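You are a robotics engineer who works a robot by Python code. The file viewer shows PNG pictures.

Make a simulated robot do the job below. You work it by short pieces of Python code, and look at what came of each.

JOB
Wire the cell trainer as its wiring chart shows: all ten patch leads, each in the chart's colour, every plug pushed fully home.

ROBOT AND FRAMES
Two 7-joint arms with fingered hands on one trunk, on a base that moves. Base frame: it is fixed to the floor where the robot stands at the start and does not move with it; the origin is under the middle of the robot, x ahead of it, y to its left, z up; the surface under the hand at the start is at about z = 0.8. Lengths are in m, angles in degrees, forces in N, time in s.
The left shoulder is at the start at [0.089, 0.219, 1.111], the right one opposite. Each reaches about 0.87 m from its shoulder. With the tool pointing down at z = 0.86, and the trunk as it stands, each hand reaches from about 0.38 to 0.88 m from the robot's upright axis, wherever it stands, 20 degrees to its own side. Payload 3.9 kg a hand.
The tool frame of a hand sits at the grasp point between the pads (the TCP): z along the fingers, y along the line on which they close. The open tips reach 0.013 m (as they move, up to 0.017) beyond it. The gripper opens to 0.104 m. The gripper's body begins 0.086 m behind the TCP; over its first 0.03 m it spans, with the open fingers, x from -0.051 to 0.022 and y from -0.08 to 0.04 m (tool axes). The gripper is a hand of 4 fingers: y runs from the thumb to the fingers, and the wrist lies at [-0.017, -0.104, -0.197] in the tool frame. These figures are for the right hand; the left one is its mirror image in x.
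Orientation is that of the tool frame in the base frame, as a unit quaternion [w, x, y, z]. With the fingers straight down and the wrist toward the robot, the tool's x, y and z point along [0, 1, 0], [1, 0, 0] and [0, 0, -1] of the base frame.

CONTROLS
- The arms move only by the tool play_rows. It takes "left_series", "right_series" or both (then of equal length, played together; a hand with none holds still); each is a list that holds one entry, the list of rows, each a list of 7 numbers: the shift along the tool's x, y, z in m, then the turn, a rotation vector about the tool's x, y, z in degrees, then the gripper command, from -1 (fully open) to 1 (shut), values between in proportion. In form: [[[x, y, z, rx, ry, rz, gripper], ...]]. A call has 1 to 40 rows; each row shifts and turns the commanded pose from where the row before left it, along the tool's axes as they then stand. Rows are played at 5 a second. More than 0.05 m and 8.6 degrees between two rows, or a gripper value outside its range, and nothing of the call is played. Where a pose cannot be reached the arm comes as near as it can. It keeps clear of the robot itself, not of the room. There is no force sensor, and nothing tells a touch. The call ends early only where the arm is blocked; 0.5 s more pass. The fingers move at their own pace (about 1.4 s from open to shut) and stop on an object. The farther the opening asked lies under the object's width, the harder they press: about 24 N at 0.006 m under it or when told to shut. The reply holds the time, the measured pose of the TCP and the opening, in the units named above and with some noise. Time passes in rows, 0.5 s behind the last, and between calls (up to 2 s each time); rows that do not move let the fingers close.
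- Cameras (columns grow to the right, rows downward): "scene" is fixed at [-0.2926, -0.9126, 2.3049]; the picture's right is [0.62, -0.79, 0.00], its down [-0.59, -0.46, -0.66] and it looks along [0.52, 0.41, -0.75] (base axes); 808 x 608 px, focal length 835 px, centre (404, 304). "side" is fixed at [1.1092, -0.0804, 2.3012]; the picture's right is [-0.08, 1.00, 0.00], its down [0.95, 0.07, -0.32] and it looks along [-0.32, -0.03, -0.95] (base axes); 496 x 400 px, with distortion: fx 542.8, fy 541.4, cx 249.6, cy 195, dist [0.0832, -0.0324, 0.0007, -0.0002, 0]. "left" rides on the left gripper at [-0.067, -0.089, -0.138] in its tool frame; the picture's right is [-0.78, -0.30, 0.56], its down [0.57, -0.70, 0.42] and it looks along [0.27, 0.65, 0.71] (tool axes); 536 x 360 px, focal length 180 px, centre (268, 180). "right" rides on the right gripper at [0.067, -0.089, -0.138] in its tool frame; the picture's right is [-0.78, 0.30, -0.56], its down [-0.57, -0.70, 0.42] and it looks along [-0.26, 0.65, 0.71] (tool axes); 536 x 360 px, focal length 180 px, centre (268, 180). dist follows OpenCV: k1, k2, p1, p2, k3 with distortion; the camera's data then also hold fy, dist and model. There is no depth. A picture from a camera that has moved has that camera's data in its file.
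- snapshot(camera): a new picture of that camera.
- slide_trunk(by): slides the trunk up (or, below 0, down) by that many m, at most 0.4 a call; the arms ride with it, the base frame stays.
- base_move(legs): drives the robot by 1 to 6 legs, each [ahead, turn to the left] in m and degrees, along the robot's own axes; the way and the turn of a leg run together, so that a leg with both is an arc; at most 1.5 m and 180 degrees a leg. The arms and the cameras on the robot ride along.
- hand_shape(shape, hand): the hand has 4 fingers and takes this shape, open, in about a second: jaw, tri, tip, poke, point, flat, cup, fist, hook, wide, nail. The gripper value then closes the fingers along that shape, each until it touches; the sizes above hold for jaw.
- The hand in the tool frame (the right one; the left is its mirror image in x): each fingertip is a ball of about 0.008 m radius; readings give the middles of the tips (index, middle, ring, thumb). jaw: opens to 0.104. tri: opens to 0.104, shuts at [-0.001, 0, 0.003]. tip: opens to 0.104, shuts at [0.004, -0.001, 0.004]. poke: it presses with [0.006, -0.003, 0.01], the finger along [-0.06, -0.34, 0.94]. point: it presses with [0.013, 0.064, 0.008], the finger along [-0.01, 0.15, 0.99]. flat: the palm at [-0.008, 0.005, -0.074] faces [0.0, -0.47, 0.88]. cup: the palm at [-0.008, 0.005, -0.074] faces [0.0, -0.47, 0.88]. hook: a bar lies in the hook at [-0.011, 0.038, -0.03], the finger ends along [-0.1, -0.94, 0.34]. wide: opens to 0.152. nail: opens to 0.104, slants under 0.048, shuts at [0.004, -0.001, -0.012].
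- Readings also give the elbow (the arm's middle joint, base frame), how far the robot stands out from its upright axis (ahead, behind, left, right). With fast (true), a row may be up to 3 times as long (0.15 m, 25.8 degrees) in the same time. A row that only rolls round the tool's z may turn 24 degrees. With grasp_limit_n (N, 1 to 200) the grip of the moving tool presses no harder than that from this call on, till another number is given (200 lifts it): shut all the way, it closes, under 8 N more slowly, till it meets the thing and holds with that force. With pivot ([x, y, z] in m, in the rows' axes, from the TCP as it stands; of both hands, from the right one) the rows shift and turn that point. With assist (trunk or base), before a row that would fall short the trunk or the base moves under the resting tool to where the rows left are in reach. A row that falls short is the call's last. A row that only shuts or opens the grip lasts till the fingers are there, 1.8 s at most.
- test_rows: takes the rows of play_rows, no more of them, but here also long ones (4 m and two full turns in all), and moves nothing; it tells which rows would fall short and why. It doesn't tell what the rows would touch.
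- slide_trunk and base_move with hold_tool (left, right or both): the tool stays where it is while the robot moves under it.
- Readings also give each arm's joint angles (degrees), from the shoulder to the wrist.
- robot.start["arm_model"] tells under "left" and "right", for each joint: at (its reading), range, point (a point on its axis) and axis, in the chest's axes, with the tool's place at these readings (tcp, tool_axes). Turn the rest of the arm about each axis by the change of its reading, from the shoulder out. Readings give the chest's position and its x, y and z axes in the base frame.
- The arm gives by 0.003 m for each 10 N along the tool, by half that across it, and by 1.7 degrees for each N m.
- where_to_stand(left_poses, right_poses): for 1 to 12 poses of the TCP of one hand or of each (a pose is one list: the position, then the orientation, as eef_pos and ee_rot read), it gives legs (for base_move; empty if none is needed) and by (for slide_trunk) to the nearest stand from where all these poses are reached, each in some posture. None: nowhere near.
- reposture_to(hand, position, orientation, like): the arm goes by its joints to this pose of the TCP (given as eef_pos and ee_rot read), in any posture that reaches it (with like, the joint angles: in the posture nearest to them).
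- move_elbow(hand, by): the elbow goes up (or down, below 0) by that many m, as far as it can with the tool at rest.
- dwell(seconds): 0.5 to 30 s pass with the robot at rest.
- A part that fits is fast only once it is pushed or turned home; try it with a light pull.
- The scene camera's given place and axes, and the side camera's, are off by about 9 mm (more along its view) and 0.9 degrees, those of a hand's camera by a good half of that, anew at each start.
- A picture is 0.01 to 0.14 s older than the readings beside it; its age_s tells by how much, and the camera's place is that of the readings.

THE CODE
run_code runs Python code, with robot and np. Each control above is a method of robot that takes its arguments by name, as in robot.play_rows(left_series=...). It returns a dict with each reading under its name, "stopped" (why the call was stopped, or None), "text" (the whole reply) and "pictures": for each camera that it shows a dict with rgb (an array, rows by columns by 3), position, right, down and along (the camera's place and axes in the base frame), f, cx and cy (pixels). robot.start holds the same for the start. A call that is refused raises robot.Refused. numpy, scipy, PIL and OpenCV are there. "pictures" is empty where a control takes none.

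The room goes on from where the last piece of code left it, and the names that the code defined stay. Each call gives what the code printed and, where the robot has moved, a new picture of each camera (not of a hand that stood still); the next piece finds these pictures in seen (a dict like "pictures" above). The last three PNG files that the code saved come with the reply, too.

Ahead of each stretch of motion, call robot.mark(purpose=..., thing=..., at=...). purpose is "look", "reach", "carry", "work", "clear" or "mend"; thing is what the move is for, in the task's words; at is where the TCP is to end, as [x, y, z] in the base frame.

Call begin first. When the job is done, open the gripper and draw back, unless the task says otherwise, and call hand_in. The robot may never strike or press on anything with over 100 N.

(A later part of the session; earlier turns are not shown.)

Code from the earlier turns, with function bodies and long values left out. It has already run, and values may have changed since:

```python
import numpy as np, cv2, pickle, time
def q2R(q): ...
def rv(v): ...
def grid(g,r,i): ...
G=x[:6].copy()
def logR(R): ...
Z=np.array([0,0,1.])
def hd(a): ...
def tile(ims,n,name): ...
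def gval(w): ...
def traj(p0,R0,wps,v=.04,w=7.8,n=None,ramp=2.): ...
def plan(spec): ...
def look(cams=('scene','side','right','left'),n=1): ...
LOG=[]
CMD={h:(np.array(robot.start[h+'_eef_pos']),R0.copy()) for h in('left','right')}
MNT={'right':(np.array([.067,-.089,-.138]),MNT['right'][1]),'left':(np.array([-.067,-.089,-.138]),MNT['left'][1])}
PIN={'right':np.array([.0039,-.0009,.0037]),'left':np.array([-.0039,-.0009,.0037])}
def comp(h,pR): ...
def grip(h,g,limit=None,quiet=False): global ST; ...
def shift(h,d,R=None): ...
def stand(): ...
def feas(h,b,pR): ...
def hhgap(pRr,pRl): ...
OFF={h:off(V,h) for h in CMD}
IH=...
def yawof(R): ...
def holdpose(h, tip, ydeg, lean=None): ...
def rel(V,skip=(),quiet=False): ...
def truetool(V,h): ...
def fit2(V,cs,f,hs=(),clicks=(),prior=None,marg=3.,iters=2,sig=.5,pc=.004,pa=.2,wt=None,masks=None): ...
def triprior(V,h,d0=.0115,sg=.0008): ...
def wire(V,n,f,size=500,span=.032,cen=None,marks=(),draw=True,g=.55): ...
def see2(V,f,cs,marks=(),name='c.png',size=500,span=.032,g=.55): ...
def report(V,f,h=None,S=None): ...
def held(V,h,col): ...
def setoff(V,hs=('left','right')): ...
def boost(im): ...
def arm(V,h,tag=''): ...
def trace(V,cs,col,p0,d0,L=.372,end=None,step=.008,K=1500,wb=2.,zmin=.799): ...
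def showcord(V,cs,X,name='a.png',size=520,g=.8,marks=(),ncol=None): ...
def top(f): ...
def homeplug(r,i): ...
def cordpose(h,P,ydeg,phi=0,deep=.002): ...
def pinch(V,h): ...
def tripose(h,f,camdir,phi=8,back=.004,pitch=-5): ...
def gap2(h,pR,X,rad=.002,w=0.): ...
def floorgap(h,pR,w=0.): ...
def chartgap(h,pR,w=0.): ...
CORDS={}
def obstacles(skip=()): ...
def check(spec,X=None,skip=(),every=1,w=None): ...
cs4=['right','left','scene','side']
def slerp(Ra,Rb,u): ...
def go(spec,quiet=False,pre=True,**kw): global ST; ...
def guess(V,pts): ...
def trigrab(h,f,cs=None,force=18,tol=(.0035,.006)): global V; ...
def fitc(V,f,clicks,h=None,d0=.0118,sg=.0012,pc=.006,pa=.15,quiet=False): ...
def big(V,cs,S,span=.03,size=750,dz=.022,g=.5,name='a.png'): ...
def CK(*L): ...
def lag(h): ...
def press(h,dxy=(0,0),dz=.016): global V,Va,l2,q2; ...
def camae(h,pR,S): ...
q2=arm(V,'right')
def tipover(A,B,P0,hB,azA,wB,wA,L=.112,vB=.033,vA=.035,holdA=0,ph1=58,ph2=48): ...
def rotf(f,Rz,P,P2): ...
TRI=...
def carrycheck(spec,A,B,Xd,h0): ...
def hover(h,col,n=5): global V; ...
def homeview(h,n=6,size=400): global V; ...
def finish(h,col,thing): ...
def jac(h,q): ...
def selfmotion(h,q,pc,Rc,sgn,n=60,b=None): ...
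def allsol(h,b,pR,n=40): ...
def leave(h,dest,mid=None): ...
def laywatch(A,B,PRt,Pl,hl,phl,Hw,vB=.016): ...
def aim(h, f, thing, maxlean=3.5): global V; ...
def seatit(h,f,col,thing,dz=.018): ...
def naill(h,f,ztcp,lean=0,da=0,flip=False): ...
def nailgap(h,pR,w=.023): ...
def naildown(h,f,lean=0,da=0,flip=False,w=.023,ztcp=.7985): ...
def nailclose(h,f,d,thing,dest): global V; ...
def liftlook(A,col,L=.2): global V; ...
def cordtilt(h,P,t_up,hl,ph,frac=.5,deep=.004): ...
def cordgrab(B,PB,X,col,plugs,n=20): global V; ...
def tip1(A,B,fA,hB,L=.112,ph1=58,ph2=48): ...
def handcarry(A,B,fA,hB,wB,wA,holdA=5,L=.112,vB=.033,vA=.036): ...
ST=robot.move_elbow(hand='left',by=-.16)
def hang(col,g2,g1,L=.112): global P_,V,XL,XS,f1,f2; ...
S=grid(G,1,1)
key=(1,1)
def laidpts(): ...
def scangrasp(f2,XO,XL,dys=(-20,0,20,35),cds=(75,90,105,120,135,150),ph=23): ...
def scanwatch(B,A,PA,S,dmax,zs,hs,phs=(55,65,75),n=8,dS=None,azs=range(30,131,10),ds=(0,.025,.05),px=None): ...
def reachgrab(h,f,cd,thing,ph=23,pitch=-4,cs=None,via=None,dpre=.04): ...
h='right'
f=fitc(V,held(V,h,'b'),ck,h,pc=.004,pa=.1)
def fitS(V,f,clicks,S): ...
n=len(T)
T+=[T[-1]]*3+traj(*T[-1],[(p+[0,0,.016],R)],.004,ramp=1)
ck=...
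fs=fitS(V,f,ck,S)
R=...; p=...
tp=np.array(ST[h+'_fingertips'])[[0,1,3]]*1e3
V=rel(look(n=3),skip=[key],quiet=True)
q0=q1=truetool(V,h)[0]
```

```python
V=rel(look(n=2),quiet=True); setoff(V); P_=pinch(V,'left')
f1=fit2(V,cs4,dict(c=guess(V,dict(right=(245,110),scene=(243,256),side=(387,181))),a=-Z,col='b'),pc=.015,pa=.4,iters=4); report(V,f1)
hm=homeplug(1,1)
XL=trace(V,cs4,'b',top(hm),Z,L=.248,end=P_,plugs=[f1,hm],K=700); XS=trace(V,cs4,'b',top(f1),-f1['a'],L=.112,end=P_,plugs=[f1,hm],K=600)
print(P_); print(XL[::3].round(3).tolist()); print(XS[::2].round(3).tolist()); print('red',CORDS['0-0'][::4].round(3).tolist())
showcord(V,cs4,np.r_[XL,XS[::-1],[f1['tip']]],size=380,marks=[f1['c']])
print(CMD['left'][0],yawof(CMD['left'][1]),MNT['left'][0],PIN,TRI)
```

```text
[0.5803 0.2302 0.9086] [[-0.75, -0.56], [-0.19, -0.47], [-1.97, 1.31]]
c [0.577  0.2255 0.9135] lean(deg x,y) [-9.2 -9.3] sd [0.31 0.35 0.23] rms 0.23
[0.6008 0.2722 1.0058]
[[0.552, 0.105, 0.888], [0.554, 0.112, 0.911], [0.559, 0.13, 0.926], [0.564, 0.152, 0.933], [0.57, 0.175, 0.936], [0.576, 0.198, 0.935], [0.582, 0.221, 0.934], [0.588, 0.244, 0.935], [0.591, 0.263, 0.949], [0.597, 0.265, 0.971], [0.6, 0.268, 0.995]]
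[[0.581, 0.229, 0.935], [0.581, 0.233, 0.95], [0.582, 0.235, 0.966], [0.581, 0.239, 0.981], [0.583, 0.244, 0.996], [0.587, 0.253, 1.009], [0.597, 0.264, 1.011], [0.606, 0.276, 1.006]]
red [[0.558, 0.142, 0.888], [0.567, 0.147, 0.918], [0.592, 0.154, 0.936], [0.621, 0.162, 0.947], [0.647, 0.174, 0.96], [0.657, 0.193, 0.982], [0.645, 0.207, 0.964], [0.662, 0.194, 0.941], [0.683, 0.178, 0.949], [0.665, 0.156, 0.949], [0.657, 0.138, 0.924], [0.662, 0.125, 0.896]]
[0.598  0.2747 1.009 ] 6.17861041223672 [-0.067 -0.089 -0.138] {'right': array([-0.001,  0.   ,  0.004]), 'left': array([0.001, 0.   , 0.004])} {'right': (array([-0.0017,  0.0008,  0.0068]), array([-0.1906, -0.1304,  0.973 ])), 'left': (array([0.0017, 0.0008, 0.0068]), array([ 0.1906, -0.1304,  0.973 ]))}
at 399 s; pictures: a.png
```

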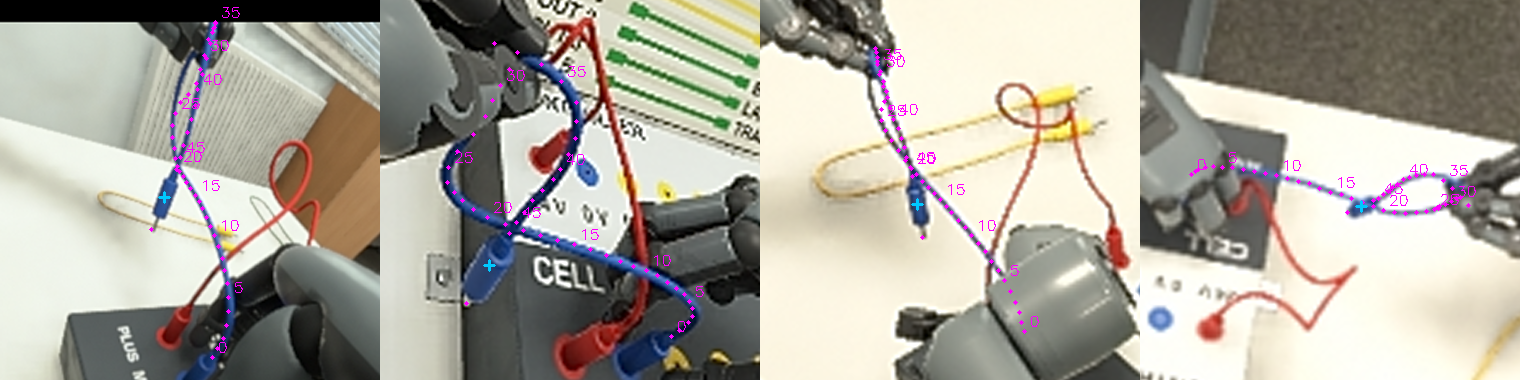

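```python
key=(0,1); S=grid(G,0,1); print(S)
dP=P_-f1['c']; Pend=np.array([.628,.058,.925])+dP; print('Pend',Pend)
def Lp(P,hl=4,ph=72): return cordpose('left',np.array(P),hl,ph,deep=.004)
print('now',np.round(Lp(P_)[0],4),np.degrees(np.linalg.norm(logR(Lp(P_)[1].T@CMD['left'][1]))))
wB=[Lp([.592,.225,1.06]),Lp([.587,.178,1.078],2,68),Lp([.61,.13,1.065],0,66),Lp(Pend,0,66)]
fp=dict(c=np.array([.628,.058,.925]),a=-Z,col='b'); PG_=tripose('right',fp,hd(110),phi=21,back=.004,pitch=-4); W=(PG_[0]-hd(110)*.065+Z*.012,PG_[1])
pr,Rr=CMD['right']
wA=leave('right',W,mid=(np.array([.60,.005,.955]),W[1]))
TA=traj(pr,Rr,wA,.03,ramp=2); TB=[CMD['left']]*2+traj(*CMD['left'],wB,.018,ramp=3)
spec={'right':dict(T=TA),'left':dict(T=TB)}
check(spec,X=XL[:12],skip=[(1,1)])
Xd=np.r_[XS[::2],[f1['c'],f1['tip']]]; carrycheck(spec,'right','left',Xd,6)
print([round(float(np.linalg.norm(b[0]-top(hm))),3) for b in TB])
print([round(float(np.linalg.norm((b[0]+(Xd-CMD['left'][0])@rv([0,0,yawof(b[1])-6]).T)[:,None]-laidpts()[None],axis=2).min()),3) for b in TB])
```

```text
[0.6556 0.089  0.8531]
Pend [0.6517 0.1047 1.0173]
now [0.6008 0.2719 1.0068] 2.3912712151592267e-14
 0 hh  147 | r [0.552 0.102 0.876] floor 9.4 chart 196 plugs 6.8 cord (6.6, (14, 6)) laid (10.8, (13, 100)) | l [0.598 0.275 1.009] floor 174.3 chart 293 plugs 166.9 cord (118.6, (0, 11)) laid (72.5, (18, 119))
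 1 hh  151 | r [0.556 0.096 0.884] floor 16.6 chart 195 plugs 15.0 cord (10.1, (9, 0)) laid (16.1, (13, 101)) | l [0.598 0.275 1.009] floor 174.3 chart 293 plugs 166.9 cord (118.6, (0, 11)) laid (72.5, (18, 119))
 2 hh  154 | r [0.563 0.087 0.9  ] floor 33.2 chart 196 plugs 29.3 cord (12.5, (9, 2)) laid (27.6, (12, 102)) | l [0.598 0.273 1.012] floor 175.6 chart 293 plugs 167.6 cord (118.8, (0, 11)) laid (72.2, (18, 119))
 3 hh  155 | r [0.572 0.077 0.935] floor 68.4 chart 204 plugs 60.9 cord (31.4, (9, 4)) laid (45.3, (9, 102)) | l [0.597 0.267 1.02 ] floor 179.3 chart 294 plugs 169.3 cord (119.7, (0, 11)) laid (71.6, (18, 119))
 4 hh  174 | r [0.581 0.052 0.948] floor 82.0 chart 198 plugs 90.7 cord (60.4, (9, 4)) laid (74.5, (9, 102)) | l [0.596 0.257 1.033] floor 185.1 chart 296 plugs 171.5 cord (121.0, (18, 11)) laid (71.6, (18, 118))
 5 hh  205 | r [0.593 0.014 0.954] floor 87.9 chart 187 plugs 116.5 cord (98.1, (9, 3)) laid (109.8, (9, 138)) | l [0.594 0.244 1.047] floor 191.4 chart 297 plugs 173.9 cord (121.8, (18, 11)) laid (73.3, (18, 118))
 6 hh  213 | r [0.613 0.001 0.954] floor 86.8 chart 167 plugs 121.1 cord (117.7, (0, 2)) laid (115.4, (9, 138)) | l [0.593 0.23  1.058] floor 196.5 chart 296 plugs 175.4 cord (122.6, (18, 11)) laid (77.0, (18, 118))
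 7 hh  213 | r [ 0.64  -0.003  0.948] floor 80.8 chart 141 plugs 117.7 cord (129.6, (0, 2)) laid (113.5, (9, 138)) | l [0.591 0.214 1.067] floor 200.9 chart 295 plugs 176.4 cord (123.7, (18, 11)) laid (78.4, (31, 118))
 8 hh  192 | r [ 0.65  -0.004  0.945] floor 78.0 chart 131 plugs 116.7 cord (134.2, (0, 2)) laid (113.0, (9, 139)) | l [0.588 0.196 1.075] floor 204.1 chart 293 plugs 177.5 cord (125.7, (18, 11)) laid (78.4, (31, 118))
 9 hh  174 | r [ 0.65  -0.004  0.945] floor 78.0 chart 131 plugs 116.7 cord (134.2, (0, 2)) laid (113.0, (9, 139)) | l [0.587 0.178 1.079] floor 203.1 chart 288 plugs 176.5 cord (126.3, (18, 11)) laid (77.8, (31, 117))
10 hh  157 | r [ 0.65  -0.004  0.945] floor 78.0 chart 131 plugs 116.7 cord (134.2, (0, 2)) laid (113.0, (9, 139)) | l [0.591 0.159 1.077] floor 197.6 chart 277 plugs 172.7 cord (122.5, (30, 11)) laid (71.9, (31, 117))
11 hh  143 | r [ 0.65  -0.004  0.945] floor 78.0 chart 131 plugs 116.7 cord (134.2, (0, 2)) laid (113.0, (9, 139)) | l [0.601 0.142 1.072] floor 190.5 chart 261 plugs 165.1 cord (116.8, (29, 11)) laid (64.9, (31, 117))
12 hh  132 | r [ 0.65  -0.004  0.945] floor 78.0 chart 131 plugs 116.7 cord (134.2, (0, 2)) laid (113.0, (9, 139)) | l [0.611 0.129 1.065] floor 183.4 chart 246 plugs 153.6 cord (112.9, (29, 11)) laid (58.9, (31, 116))
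13 hh  117 | r [ 0.65  -0.004  0.945] floor 78.0 chart 131 plugs 116.7 cord (134.2, (0, 2)) laid (113.0, (9, 139)) | l [0.621 0.119 1.056] floor 173.9 chart 230 plugs 141.1 cord (108.2, (29, 11)) laid (51.8, (32, 116))
14 hh  103 | r [ 0.65  -0.004  0.945] floor 78.0 chart 131 plugs 116.7 cord (134.2, (0, 2)) laid (113.0, (9, 139)) | l [0.633 0.111 1.043] floor 160.8 chart 212 plugs 126.0 cord (103.1, (29, 11)) laid (42.2, (32, 116))
15 hh   92 | r [ 0.65  -0.004  0.945] floor 78.0 chart 131 plugs 116.7 cord (134.2, (0, 2)) laid (113.0, (9, 139)) | l [0.643 0.106 1.03 ] floor 147.7 chart 196 plugs 112.2 cord (99.8, (29, 11)) laid (30.8, (34, 116))
16 hh   87 | r [ 0.65  -0.004  0.945] floor 78.0 chart 131 plugs 116.7 cord (134.2, (0, 2)) laid (113.0, (9, 139)) | l [0.649 0.105 1.021] floor 139.0 chart 186 plugs 103.9 cord (98.7, (29, 11)) laid (23.2, (34, 116))
17 hh   86 | r [ 0.65  -0.004  0.945] floor 78.0 chart 131 plugs 116.7 cord (134.2, (0, 2)) laid (113.0, (9, 139)) | l [0.652 0.104 1.018] floor 136.0 chart 182 plugs 101.1 cord (97.7, (43, 11)) laid (21.0, (34, 116))
18 rows: every row is in reach
dangling gap, span, hands [(83.7, 223, 147), (91.1, 222, 151), (100.5, 220, 154), (112.9, 211, 155), (130.6, 222, 174), (155.9, 247, 205), (159.2, 252, 213), (158.5, 253, 213), (150.7, 246, 192), (137.0, 234, 174), (119.3, 218, 157), (99.9, 199, 143), (84.9, 183, 132), (73.1, 168, 117), (59.4, 152, 103), (50.1, 139, 92), (45.4, 132, 87), (44.1, 130, 86)]
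[0.213, 0.213, 0.214, 0.214, 0.215, 0.215, 0.215, 0.213, 0.211, 0.207, 0.2, 0.193, 0.188, 0.182, 0.175, 0.168, 0.165, 0.164]
[0.07, 0.07, 0.069, 0.067, 0.057, 0.042, 0.03, 0.024, 0.031, 0.042, 0.052, 0.064, 0.072, 0.074, 0.078, 0.083, 0.081, 0.08]
at 399 s; pictures: scene, side
```

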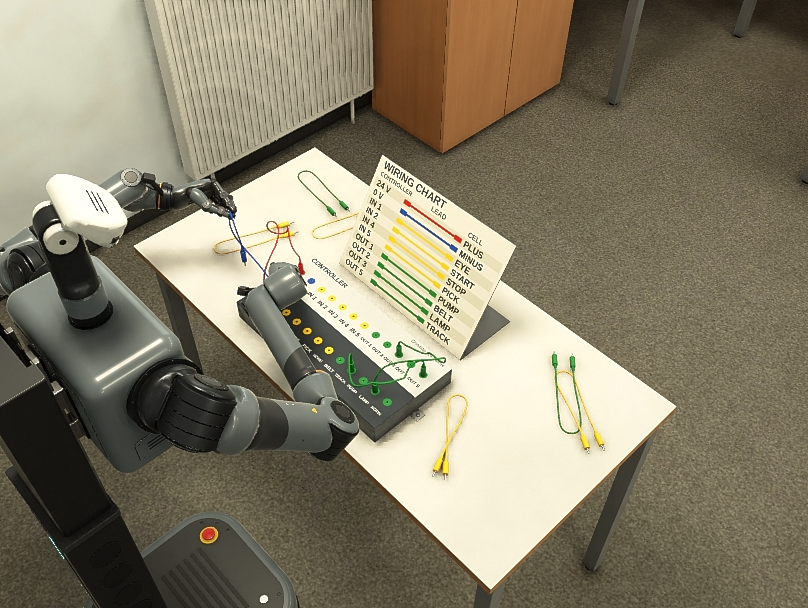

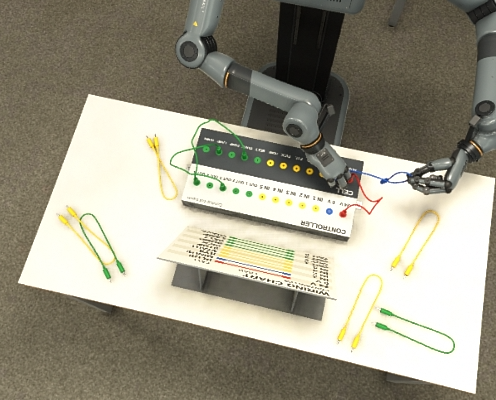

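```python
robot.mark(purpose='carry',thing='blue lead, second plug to 0 V',at=[float(x) for x in wB[-1][0]])
go(spec)
def hang2(col,k1,guess_c,L=.112,a=-Z):
    global V,P_,f1,XL,XS
    V=rel(look(n=1),quiet=True); V=rel(look(n=2),quiet=True); setoff(V); P_=pinch(V,'left'); hm=homeplug(*k1)
    c=guess(V,guess_c) if isinstance(guess_c,dict) else np.array(guess_c)
    f1=fit2(V,cs4,dict(c=c,a=a,col=col),pc=.015,pa=.4,iters=5); report(V,f1); print('pinch',P_)
    XL=trace(V,cs4,col,top(hm),Z,L=.36-L,end=P_,plugs=[f1,hm],K=700); XS=trace(V,cs4,col,top(f1),-f1['a'],L=L,end=P_,plugs=[f1,hm],K=600)
    print(XL[::4].round(3).tolist()); print(XS[::3].round(3).tolist()); showcord(V,cs4,np.r_[XL,XS[::-1],[f1['tip']]],size=380,marks=[f1['c']])
hang2('b',(1,1),[.628,.062,.925])
```

```text
18 rows, clock 403.3
  right [ 0.6515 -0.001   0.9446] err [ 1.4  2.5 -0.2] w 0.0255 q [46, 26, -51, 94, 44, -55, 43]
  left [0.6526 0.1042 1.0186] err [ 0.9 -0.1  0.4] w 0.0 q [9, 67, -22, 116, 78, -18, 60]
c [0.6318 0.0638 0.9178] lean(deg x,y) [-5.1 -8.3] sd [0.33 0.34 0.31] rms 0.18
pinch [0.6537 0.1017 1.0158]
[[0.552, 0.105, 0.888], [0.558, 0.111, 0.919], [0.579, 0.125, 0.937], [0.609, 0.134, 0.939], [0.641, 0.139, 0.937], [0.67, 0.139, 0.946], [0.676, 0.13, 0.976], [0.661, 0.113, 0.997]]
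[[0.634, 0.067, 0.939], [0.634, 0.07, 0.963], [0.633, 0.074, 0.986], [0.635, 0.081, 1.009], [0.643, 0.095, 1.025]]
at 404 s; pictures: scene, right, left, side, a.png
```

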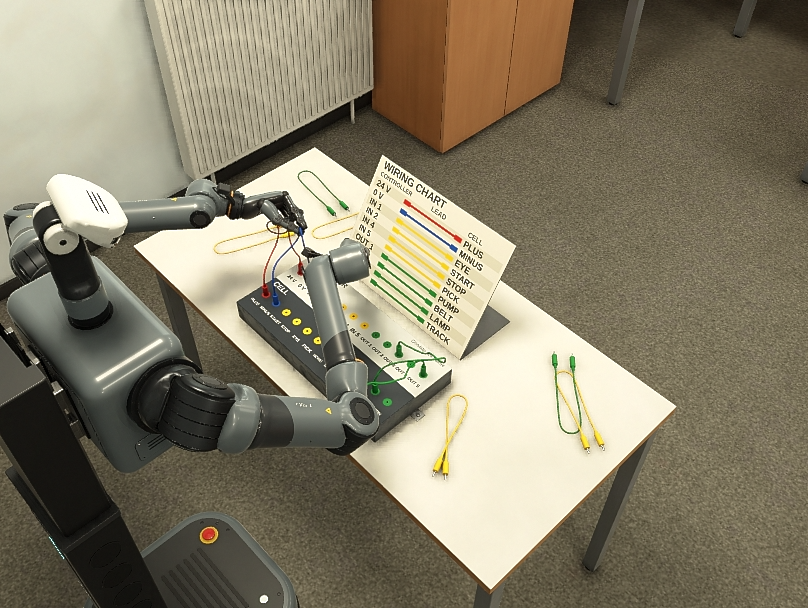

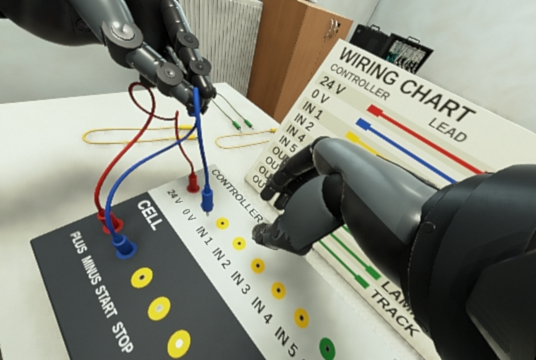

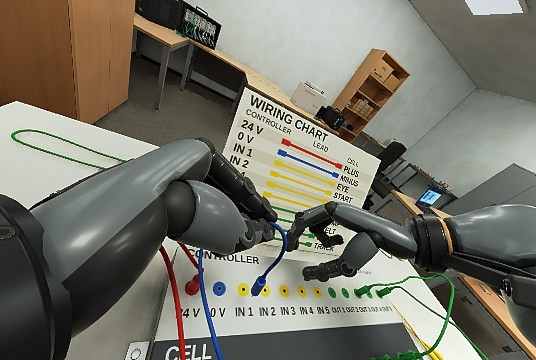

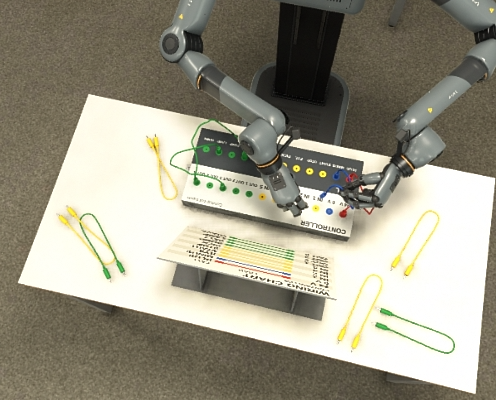

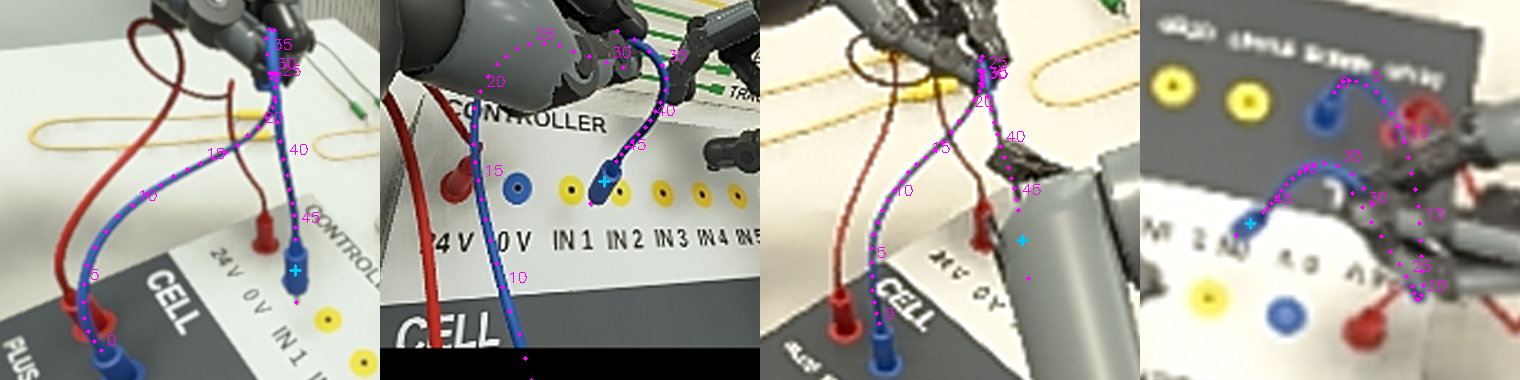

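```python
for ph in (15,21,26):
  for cd in (95,105,115,125):
    q=tripose('right',f1,hd(cd),phi=ph,back=.0035,pitch=-4)
    print(ph,cd,'hh',round(hhgap(q,CMD['left'])[0]*1e3),'cord',gap2('right',q,XS[3:],.002,.03)[0],'long',gap2('right',q,XL,.002,.03)[0],'laid',gap2('right',q,laidpts(),.004,.03)[0],'chart',chartgap('right',q,.03),'floor',floorgap('right',q,.03),feas('right',stand(),q) is not None)
```

```text
15 95 hh 16 cord 3.4 long 16.5 laid 43.4 chart 146.0 floor 58.4 True
15 105 hh 16 cord 4.4 long 14.4 laid 40.2 chart 144.9 floor 57.7 True
15 115 hh 14 cord 5.4 long 12.2 laid 36.7 chart 144.6 floor 57.0 True
15 125 hh 12 cord 6.2 long 9.8 laid 33.8 chart 141.2 floor 56.5 True
21 95 hh 26 cord 12.4 long 25.0 laid 44.0 chart 144.8 floor 57.4 True
21 105 hh 23 cord 13.3 long 23.1 laid 40.7 chart 143.2 floor 56.7 True
21 115 hh 20 cord 13.6 long 20.9 laid 38.0 chart 141.7 floor 56.1 True
21 125 hh 17 cord 13.7 long 18.5 laid 34.9 chart 137.9 floor 55.5 True
26 95 hh 32 cord 18.0 long 32.2 laid 44.5 chart 143.7 floor 56.6 True
26 105 hh 29 cord 18.5 long 30.3 laid 41.3 chart 141.7 floor 55.9 True
26 115 hh 26 cord 18.9 long 28.2 laid 38.5 chart 139.3 floor 55.3 True
26 125 hh 22 cord 19.2 long 25.7 laid 35.8 chart 135.3 floor 54.7 True
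at 404 s; pictures: none, as the robot has not moved
```

```python
def reachgrab(h,f,cd,thing,ph=21,pitch=-4,cs=None,via=None,dpre=.04,back=.004,usepre=True):
    PG_=tripose(h,f,hd(cd),phi=ph,back=back,pitch=pitch); pre=(PG_[0]-hd(cd)*dpre+Z*.005,PG_[1])
    spec={h:dict(wps=([via] if via else [])+([comp(h,pre)] if usepre else [])+[comp(h,PG_)+(.013,)],v=.028,g=gval(.030),gr=(0,1e-3))}
    print('laid',min(gap2(h,q,laidpts(),.003,.03)[0] for q in plan(spec)[h][0]))
    robot.mark(purpose='reach',thing=thing,at=[float(x) for x in PG_[0]])
    go(spec,quiet=True); return trigrab(h,f,cs=cs,tol=(.002,.005))
fg,ok,e,al=reachgrab('right',f1,105,'second blue plug',dpre=.035)
```

```text
laid 43.8
c [0.6303 0.065  0.9174] lean(deg x,y) [-6.4 -7.5] sd [0.36 0.3  0.39] rms 0.16
   in hand c [-1.4  0.1 10.2] a [-0.345 -0.093  0.934] tips along [-10.5  -4.4  -4.6] dist [22.  24.8 25.4]
axis off centre mm [2.  0.7] tips along -6.9
closed [[8.2, 11.3, 4.7], [-10.8, 7.1, 4.1], [-1.1, -13.3, 3.2]]
at 407 s; pictures: scene, right, side, c.png
```

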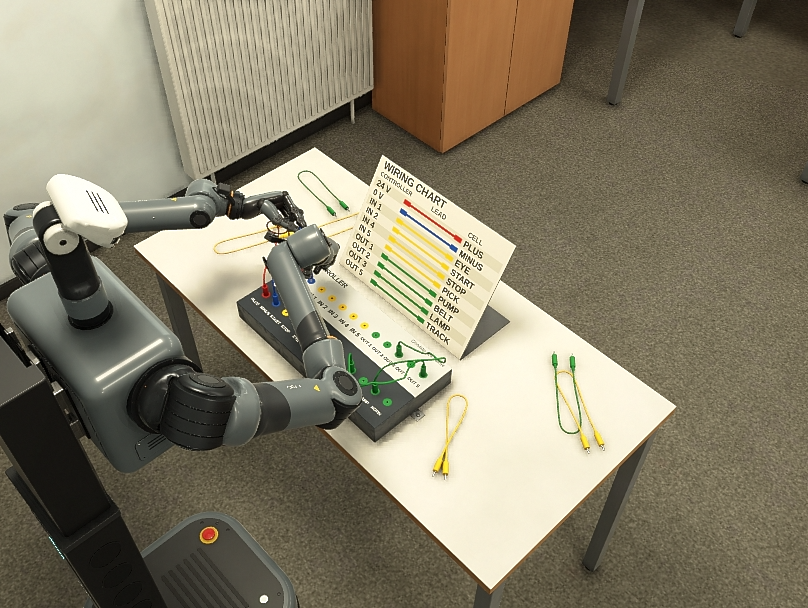

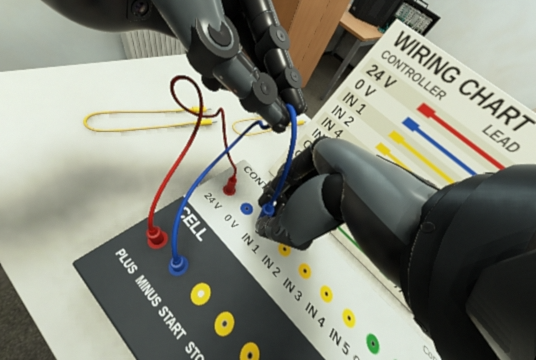

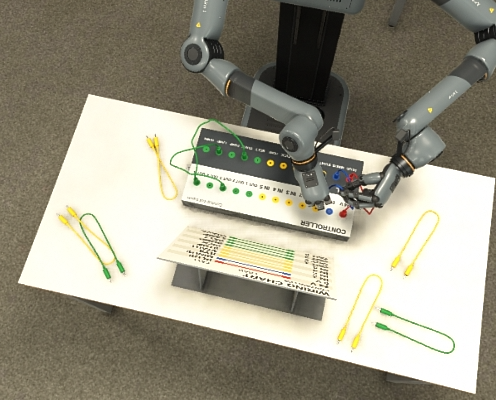

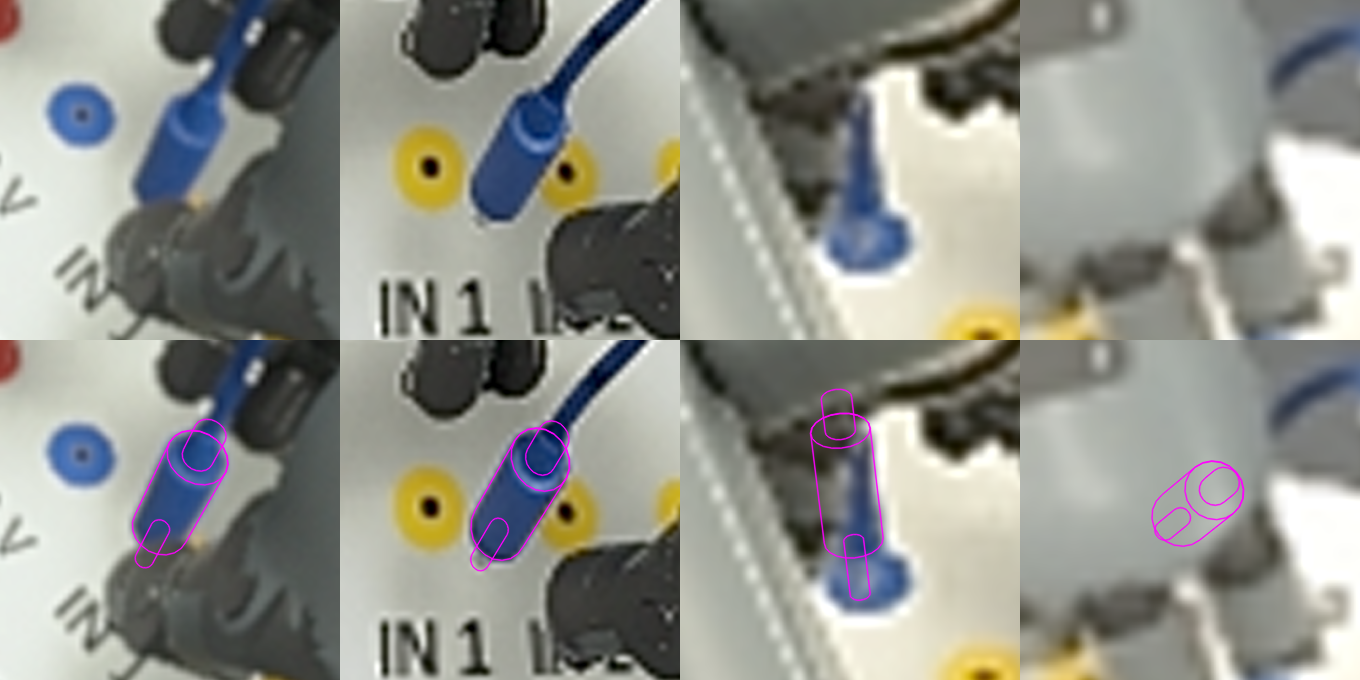

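```python
import linecache
def hist(pat,last=2):
    out=[]
    for k in sorted([k for k in linecache.cache if 'code' in k and k.strip('<>').startswith('code')],key=lambda s:int(''.join(ch for ch in s if ch.isdigit()) or 0)):
        t=''.join(linecache.cache[k][2])
        if pat in t: out.append((k,t))
    for k,t in out[-last:]: print('#',k); print(t)
hist("laywatch('right'",2)
V=rel(look(n=3),quiet=True); setoff(V); IH['right']=TRI['right']
f=fit2(V,['right','left'],held(V,'right','b'),hs=['right'],prior=triprior(V,'right'),pc=.004,pa=.15); report(V,f,'right'); see2(V,f,['right','left'],span=.03,g=.6,size=380)
```

```text
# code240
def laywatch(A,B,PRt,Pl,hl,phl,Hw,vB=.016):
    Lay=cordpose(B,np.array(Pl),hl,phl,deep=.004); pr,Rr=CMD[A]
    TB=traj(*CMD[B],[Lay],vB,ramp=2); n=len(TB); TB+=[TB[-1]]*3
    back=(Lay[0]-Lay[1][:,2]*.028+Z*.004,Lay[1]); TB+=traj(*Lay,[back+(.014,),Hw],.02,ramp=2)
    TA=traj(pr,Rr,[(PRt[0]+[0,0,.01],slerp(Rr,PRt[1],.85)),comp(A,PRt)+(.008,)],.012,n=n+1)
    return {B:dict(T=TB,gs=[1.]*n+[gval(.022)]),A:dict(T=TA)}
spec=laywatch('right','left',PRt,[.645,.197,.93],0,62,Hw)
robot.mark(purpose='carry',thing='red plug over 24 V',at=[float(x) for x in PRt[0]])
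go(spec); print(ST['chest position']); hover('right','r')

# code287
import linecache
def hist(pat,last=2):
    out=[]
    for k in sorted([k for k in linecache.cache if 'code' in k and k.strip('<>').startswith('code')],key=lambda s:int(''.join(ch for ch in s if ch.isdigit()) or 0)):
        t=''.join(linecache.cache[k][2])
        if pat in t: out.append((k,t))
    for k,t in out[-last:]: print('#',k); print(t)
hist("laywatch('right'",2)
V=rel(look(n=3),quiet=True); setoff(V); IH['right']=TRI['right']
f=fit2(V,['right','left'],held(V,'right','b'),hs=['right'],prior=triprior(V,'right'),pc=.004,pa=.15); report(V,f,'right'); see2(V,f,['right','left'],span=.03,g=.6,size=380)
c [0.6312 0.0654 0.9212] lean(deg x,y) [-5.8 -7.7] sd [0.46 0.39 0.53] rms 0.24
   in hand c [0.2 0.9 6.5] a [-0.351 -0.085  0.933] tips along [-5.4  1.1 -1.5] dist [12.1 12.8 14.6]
at 407 s; pictures: c.png
```

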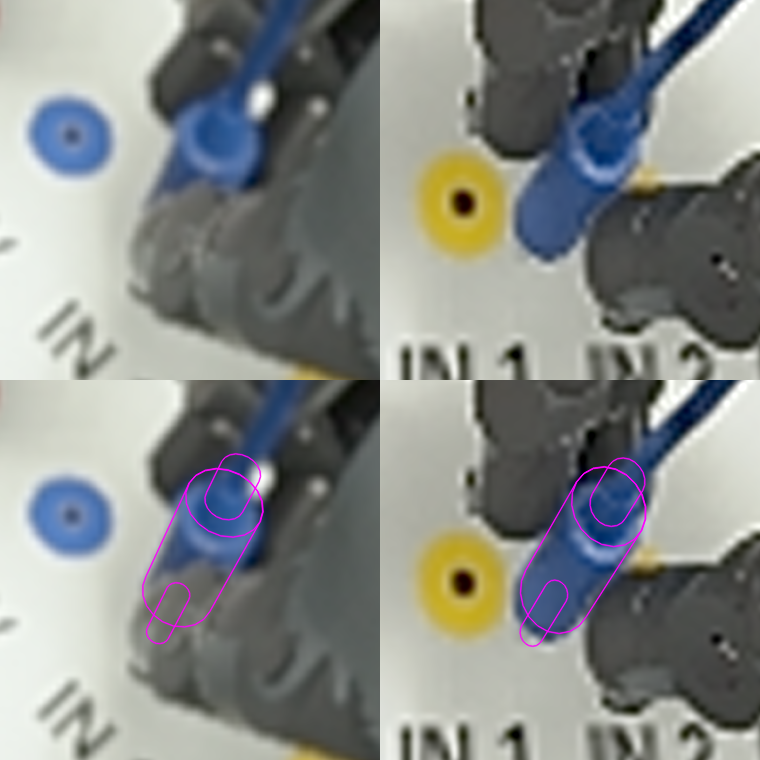

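```python
V=rel(look(n=6),quiet=True); big(V,['right','left'],f['c'],span=.026,dz=-.003,name='a.png')
PRt=holdpose('right',S+[0,0,.007],22); print(camae('right',PRt,S))
res=scanwatch('left','right',PRt,S,.12,(.93,.95,.97,.99),range(-40,21,10),n=6)
```

```text
(np.float64(-164.47243314427087), np.float64(60.6625991440043))
[0.712, 0.186, 0.93] -10 75 gap 0.069 az 94 daz 101 el 38 los 0.016 -0.001 0.1 px [298.0, 286.0] short 99 99 laid 6.5
[0.728, 0.175, 0.93] -10 75 gap 0.061 az 90 daz 105 el 40 los 0.015 -0.001 0.1 px [299.0, 301.0] short 99 99 laid 10.5
[0.712, 0.186, 0.93] -20 75 gap 0.069 az 89 daz 107 el 37 los 0.012 -0.001 0.1 px [295.0, 271.0] short 99 99 laid 10.5
[0.617, 0.195, 0.93] 20 75 gap 0.092 az 133 daz 63 el 36 los 0.006 0.002 0.1 px [291.0, 258.0] short 99 99 laid 9.9
[0.704, 0.13, 0.99] -10 75 gap 0.033 az 98 daz 97 el 54 los 0.008 0.006 0.1 px [239.0, 309.0] short 99 99 laid 14.7
[0.687, 0.144, 0.99] 10 75 gap 0.041 az 118 daz 77 el 54 los 0.012 0.01 0.1 px [239.0, 309.0] short 99 99 laid 6.2
at 407 s; pictures: a.png
```

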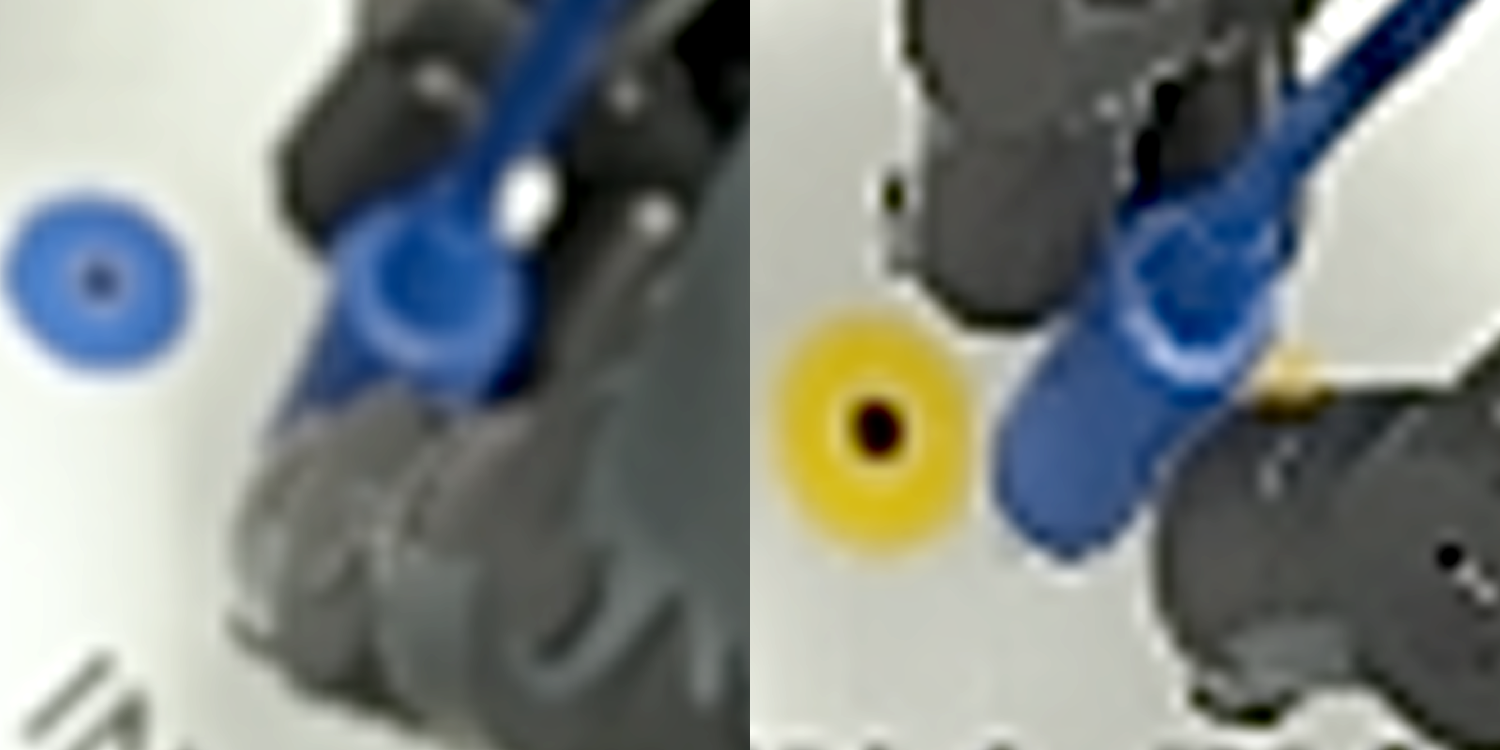

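```python
ck=CK(('right','rear',432,280,.4),('right','edge',300,378,.5),('right','edge',272,430,.6),('left','rear',1195,293,.5),('left','fring',993,465,.5),('left','fring',1020,535,.5),('left','fring',1075,562,.5),('left','edge',1040,355,.6),('left','edge',1140,490,.6),('left','edge',1215,410,.7))
f=fitc(V,f,ck,'right',pc=.006,pa=.2); report(V,f,'right')
PRt=holdpose('right',S+[0,0,.007],22); print(PRt[0],camae('right',PRt,S),'floor',floorgap('right',PRt),'plugs',gap2('right',PRt,obstacles(),.006)[0])
res=scanwatch('left','right',PRt,S,.14,(.93,.95,.97,.99),range(-40,21,10),n=8)
tile([boost(wire(V,n_,f,400,.026,g=.5)) for n_ in('right','left')],2,'b.png')
```

```text
residuals [('r', 'rear', [-0.1, 0.4]), ('r', 'edge', [-0.6]), ('r', 'edge', [-0.3]), ('l', 'rear', [-0.1, -0.4]), ('l', 'fring', [0.1]), ('l', 'fring', [0.3]), ('l', 'fring', [0.4]), ('l', 'edge', [0.1]), ('l', 'edge', [-0.9]), ('l', 'edge', [-0.1])]
c [0.6312 0.0646 0.9175] lean(deg x,y) [-3.8 -7.7] sd [0.82 0.7  0.75] rms 0.78
   in hand c [-1.5  0.8 10. ] a [-0.359 -0.05   0.932] tips along [-8.9 -2.5 -5.8] dist [12.3 12.4 14.6]
[0.6552 0.0865 0.897 ] (np.float64(-164.2503189607378), np.float64(62.88165897836465)) floor 29.1 plugs 17.7
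[0.679, 0.221, 0.93] 0 75 gap 0.099 az 106 daz 89 el 35 los 0.018 0.01 0.1 px [305.0, 274.0] short 99 99 laid 17.1
[0.656, 0.223, 0.93] 10 75 gap 0.105 az 116 daz 79 el 35 los 0.018 0.007 0.1 px [305.0, 274.0] short 99 99 laid 14.7
[0.679, 0.221, 0.93] -10 75 gap 0.096 az 101 daz 95 el 34 los 0.012 0.007 0.1 px [300.0, 259.0] short 99 99 laid 18.3
[0.656, 0.223, 0.93] 0 75 gap 0.102 az 111 daz 85 el 34 los 0.012 0.01 0.1 px [300.0, 259.0] short 99 99 laid 13.1
[0.679, 0.221, 0.93] 10 75 gap 0.099 az 112 daz 84 el 36 los 0.022 0.007 0.1 px [309.0, 290.0] short 99 99 laid 15.9
[0.701, 0.215, 0.93] 0 75 gap 0.094 az 102 daz 94 el 36 los 0.021 0.007 0.1 px [309.0, 290.0] short 99 99 laid 20.9
[0.656, 0.223, 0.93] -10 75 gap 0.1 az 106 daz 90 el 33 los 0.007 0.01 0.1 px [294.0, 245.0] short 99 99 laid 11.5
[0.632, 0.221, 0.93] 0 75 gap 0.106 az 116 daz 80 el 33 los 0.007 0.009 0.1 px [294.0, 245.0] short 99 99 laid 12.7
at 407 s; pictures: b.png
```

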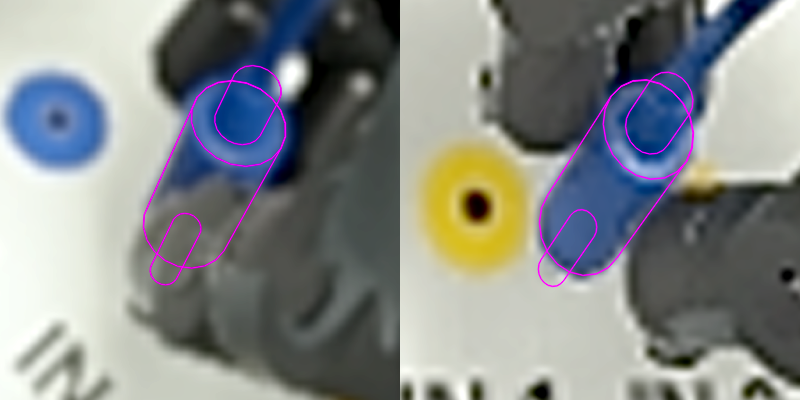

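```python
def laywatch(A,B,PRt,Pl,hl,phl,Hw,vB=.016,mids=(),vW=.024):
    Lay=cordpose(B,np.array(Pl),hl,phl,deep=.004); pr,Rr=CMD[A]
    TB=traj(*CMD[B],[Lay],vB,ramp=2); n=len(TB); TB+=[TB[-1]]*3
    back=(Lay[0]-Lay[1][:,2]*.028+Z*.004,Lay[1]); TB+=traj(*Lay,[back+(.014,)]+list(mids)+[Hw],vW,ramp=2)
    TA=traj(pr,Rr,[(PRt[0]+[0,0,.01],slerp(Rr,PRt[1],.85)),comp(A,PRt)+(.008,)],.012,n=n+1)
    return {B:dict(T=TB,gs=[1.]*n+[gval(.022)]),A:dict(T=TA)}
Hw=Lp([.682,.232,.94],0,75)
spec=laywatch('right','left',PRt,[.66,.138,.968],0,52,Hw,vB=.012,mids=[Lp([.675,.215,1.012],0,60),Lp([.682,.24,.985],0,68)])
check(spec); print(camae('left',Hw,S))
pp=plan(spec); print([round(float(np.linalg.norm(b[0]-(a[0]+a[1]@(IH['right'][0]-IH['right'][1]*.022)))),3) for a,b in zip(pp['right'][0],pp['left'][0])])
```

```text
0 hh   23 | l [0.652 0.106 1.016] floor 134.1 chart 182 plugs 99.6 laid (19.7, (34, 116)) | r [0.633 0.065 0.924] floor 56.7 chart 145 plugs 53.7 laid (47.8, (10, 138))
 1 hh   20 | l [0.653 0.111 1.008] floor 128.3 chart 179 plugs 95.4 laid (16.3, (34, 116)) | r [0.64  0.072 0.922] floor 53.9 chart 138 plugs 44.8 laid (39.1, (10, 138))
 2 hh   17 | l [0.655 0.118 0.998] floor 120.9 chart 175 plugs 89.1 laid (10.7, (29, 114)) | r [0.648 0.08  0.917] floor 49.5 chart 129 plugs 34.9 laid (29.6, (9, 139))
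 3 hh   18 | l [0.657 0.124 0.989] floor 114.1 chart 171 plugs 79.2 laid (0.7, (29, 114)) | r [0.653 0.085 0.912] floor 44.7 chart 122 plugs 27.5 laid (22.6, (9, 139))
 4 hh   22 | l [0.658 0.131 0.979] floor 107.0 chart 168 plugs 69.9 laid (-7.2, (29, 114)) | r [0.655 0.086 0.907] floor 39.4 chart 118 plugs 22.8 laid (19.6, (9, 139))
 5 hh   27 | l [0.66  0.136 0.971] floor 99.7 chart 165 plugs 63.4 laid (-7.5, (27, 117)) | r [0.655 0.086 0.901] floor 33.5 chart 114 plugs 19.7 laid (18.9, (9, 140))
 6 hh   29 | l [0.66  0.137 0.969] floor 97.3 chart 165 plugs 61.4 laid (-6.9, (27, 117)) | r [0.655 0.086 0.896] floor 28.5 chart 112 plugs 18.1 laid (19.0, (9, 140))
 7 hh   30 | l [0.66  0.137 0.969] floor 97.5 chart 159 plugs 63.5 laid (-6.9, (27, 117)) | r [0.655 0.086 0.895] floor 26.7 chart 111 plugs 17.8 laid (19.1, (9, 141))
 8 hh   30 | l [0.66  0.137 0.969] floor 97.5 chart 159 plugs 63.5 laid (-6.9, (27, 117)) | r [0.655 0.086 0.895] floor 26.7 chart 111 plugs 17.8 laid (19.1, (9, 141))
 9 hh   30 | l [0.66  0.137 0.969] floor 97.5 chart 159 plugs 63.5 laid (-6.9, (27, 117)) | r [0.655 0.086 0.895] floor 26.7 chart 111 plugs 17.8 laid (19.1, (9, 141))
10 hh   31 | l [0.66  0.139 0.971] floor 100.1 chart 161 plugs 66.2 laid (-6.6, (27, 117)) | r [0.655 0.086 0.895] floor 26.7 chart 111 plugs 17.8 laid (19.1, (9, 141))
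11 hh   40 | l [0.659 0.145 0.979] floor 107.7 chart 167 plugs 74.8 laid (-8.3, (28, 117)) | r [0.655 0.086 0.895] floor 26.7 chart 111 plugs 17.8 laid (19.1, (9, 141))
12 hh   55 | l [0.659 0.158 0.989] floor 117.9 chart 177 plugs 87.8 laid (-2.0, (29, 117)) | r [0.655 0.086 0.895] floor 26.7 chart 111 plugs 17.8 laid (19.1, (9, 141))
13 hh   76 | l [0.662 0.176 1.   ] floor 131.3 chart 186 plugs 105.5 laid (17.2, (29, 118)) | r [0.655 0.086 0.895] floor 26.7 chart 111 plugs 17.8 laid (19.1, (9, 141))
14 hh  103 | l [0.671 0.201 1.01 ] floor 148.0 chart 196 plugs 127.7 laid (15.9, (0, 117)) | r [0.655 0.086 0.895] floor 26.7 chart 111 plugs 17.8 laid (19.1, (9, 141))
15 hh  123 | l [0.677 0.222 1.01 ] floor 156.2 chart 202 plugs 140.4 laid (21.9, (0, 117)) | r [0.655 0.086 0.895] floor 26.7 chart 111 plugs 17.8 laid (19.1, (9, 141))
16 hh  133 | l [0.682 0.239 0.989] floor 146.6 chart 200 plugs 136.0 laid (23.4, (0, 118)) | r [0.655 0.086 0.895] floor 26.7 chart 111 plugs 17.8 laid (19.1, (9, 141))
17 hh  126 | l [0.682 0.239 0.967] floor 128.6 chart 190 plugs 121.6 laid (22.5, (0, 119)) | r [0.655 0.086 0.895] floor 26.7 chart 111 plugs 17.8 laid (19.1, (9, 141))
18 hh  117 | l [0.682 0.235 0.948] floor 111.3 chart 179 plugs 107.4 laid (22.9, (0, 121)) | r [0.655 0.086 0.895] floor 26.7 chart 111 plugs 17.8 laid (19.1, (9, 141))
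19 hh  113 | l [0.682 0.232 0.941] floor 104.4 chart 175 plugs 101.6 laid (22.1, (0, 123)) | r [0.655 0.086 0.895] floor 26.7 chart 111 plugs 17.8 laid (19.1, (9, 141))
20 rows: every row is in reach
(np.float64(104.93497925593951), np.float64(35.350510058050205))
[0.09, 0.084, 0.078, 0.074, 0.072, 0.074, 0.078, 0.079, 0.079, 0.079, 0.082, 0.092, 0.108, 0.129, 0.154, 0.171, 0.174, 0.165, 0.154, 0.15]
at 407 s; pictures: scene, side
```

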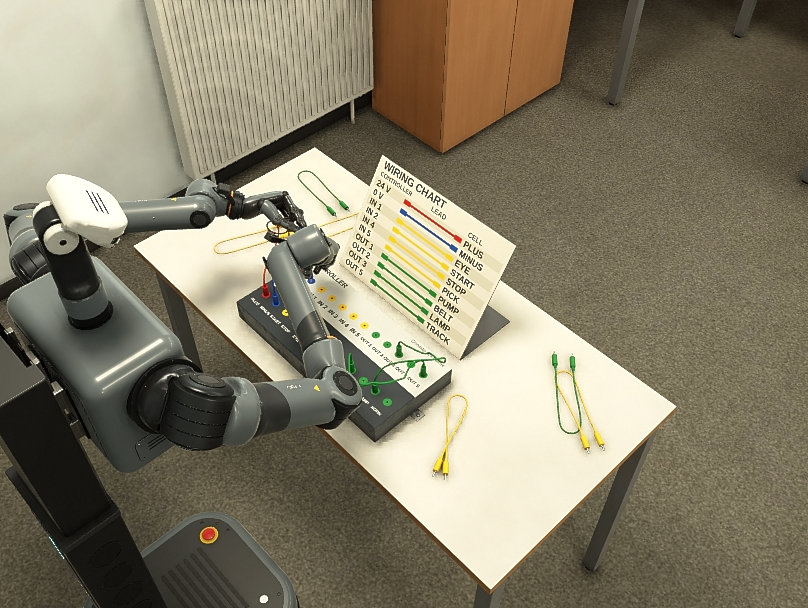

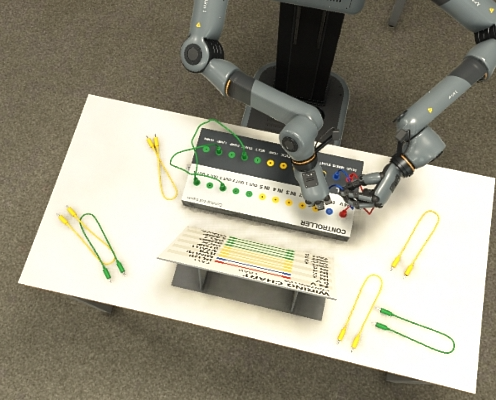

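```python
spec=laywatch('right','left',PRt,[.663,.136,.972],0,49,Hw,vB=.012,mids=[Lp([.675,.215,1.014],0,60),Lp([.682,.24,.985],0,68)])
print(min(hhgap(a,b)[0] for a,b in zip(plan(spec)['right'][0],plan(spec)['left'][0])))
robot.mark(purpose='carry',thing='blue plug over 0 V',at=[float(x) for x in PRt[0]])
go(spec); hover('right','b')
```

```text
0.016
19 rows, clock 411.1
  left [0.6818 0.2329 0.9422] err [-0.2  1.2  1.2] w 0.0215 q [6, 50, -1, 84, 122, -45, 2]
  right [0.6545 0.0877 0.8943] err [-0.3  2.2 -0.3] w 0.0 q [51, 13, -59, 77, 41, -48, 43]
left n 3 dt [-0.24  1.2  -0.53] dr [ 0.02 -0.   -0.14] sd [0.72 1.07 0.89] max px 0.11
right n 3 dt [ 1.3   0.02 -0.31] dr [ 0.01 -0.   -0.01] sd [0.29 0.26 0.43] max px 0.1
 right true [0.6557 0.0877 0.8952] minus cmd mm [0.89 2.16 0.61] deg [-0.13 -0.27 -0.08] tips [[7.8, 11.2, 5.5], [-11.5, 1.1, 2.5], [-1.1, -8.7, 2.4]]
at 411 s; pictures: scene, right, left, side, a.png, b.png
```

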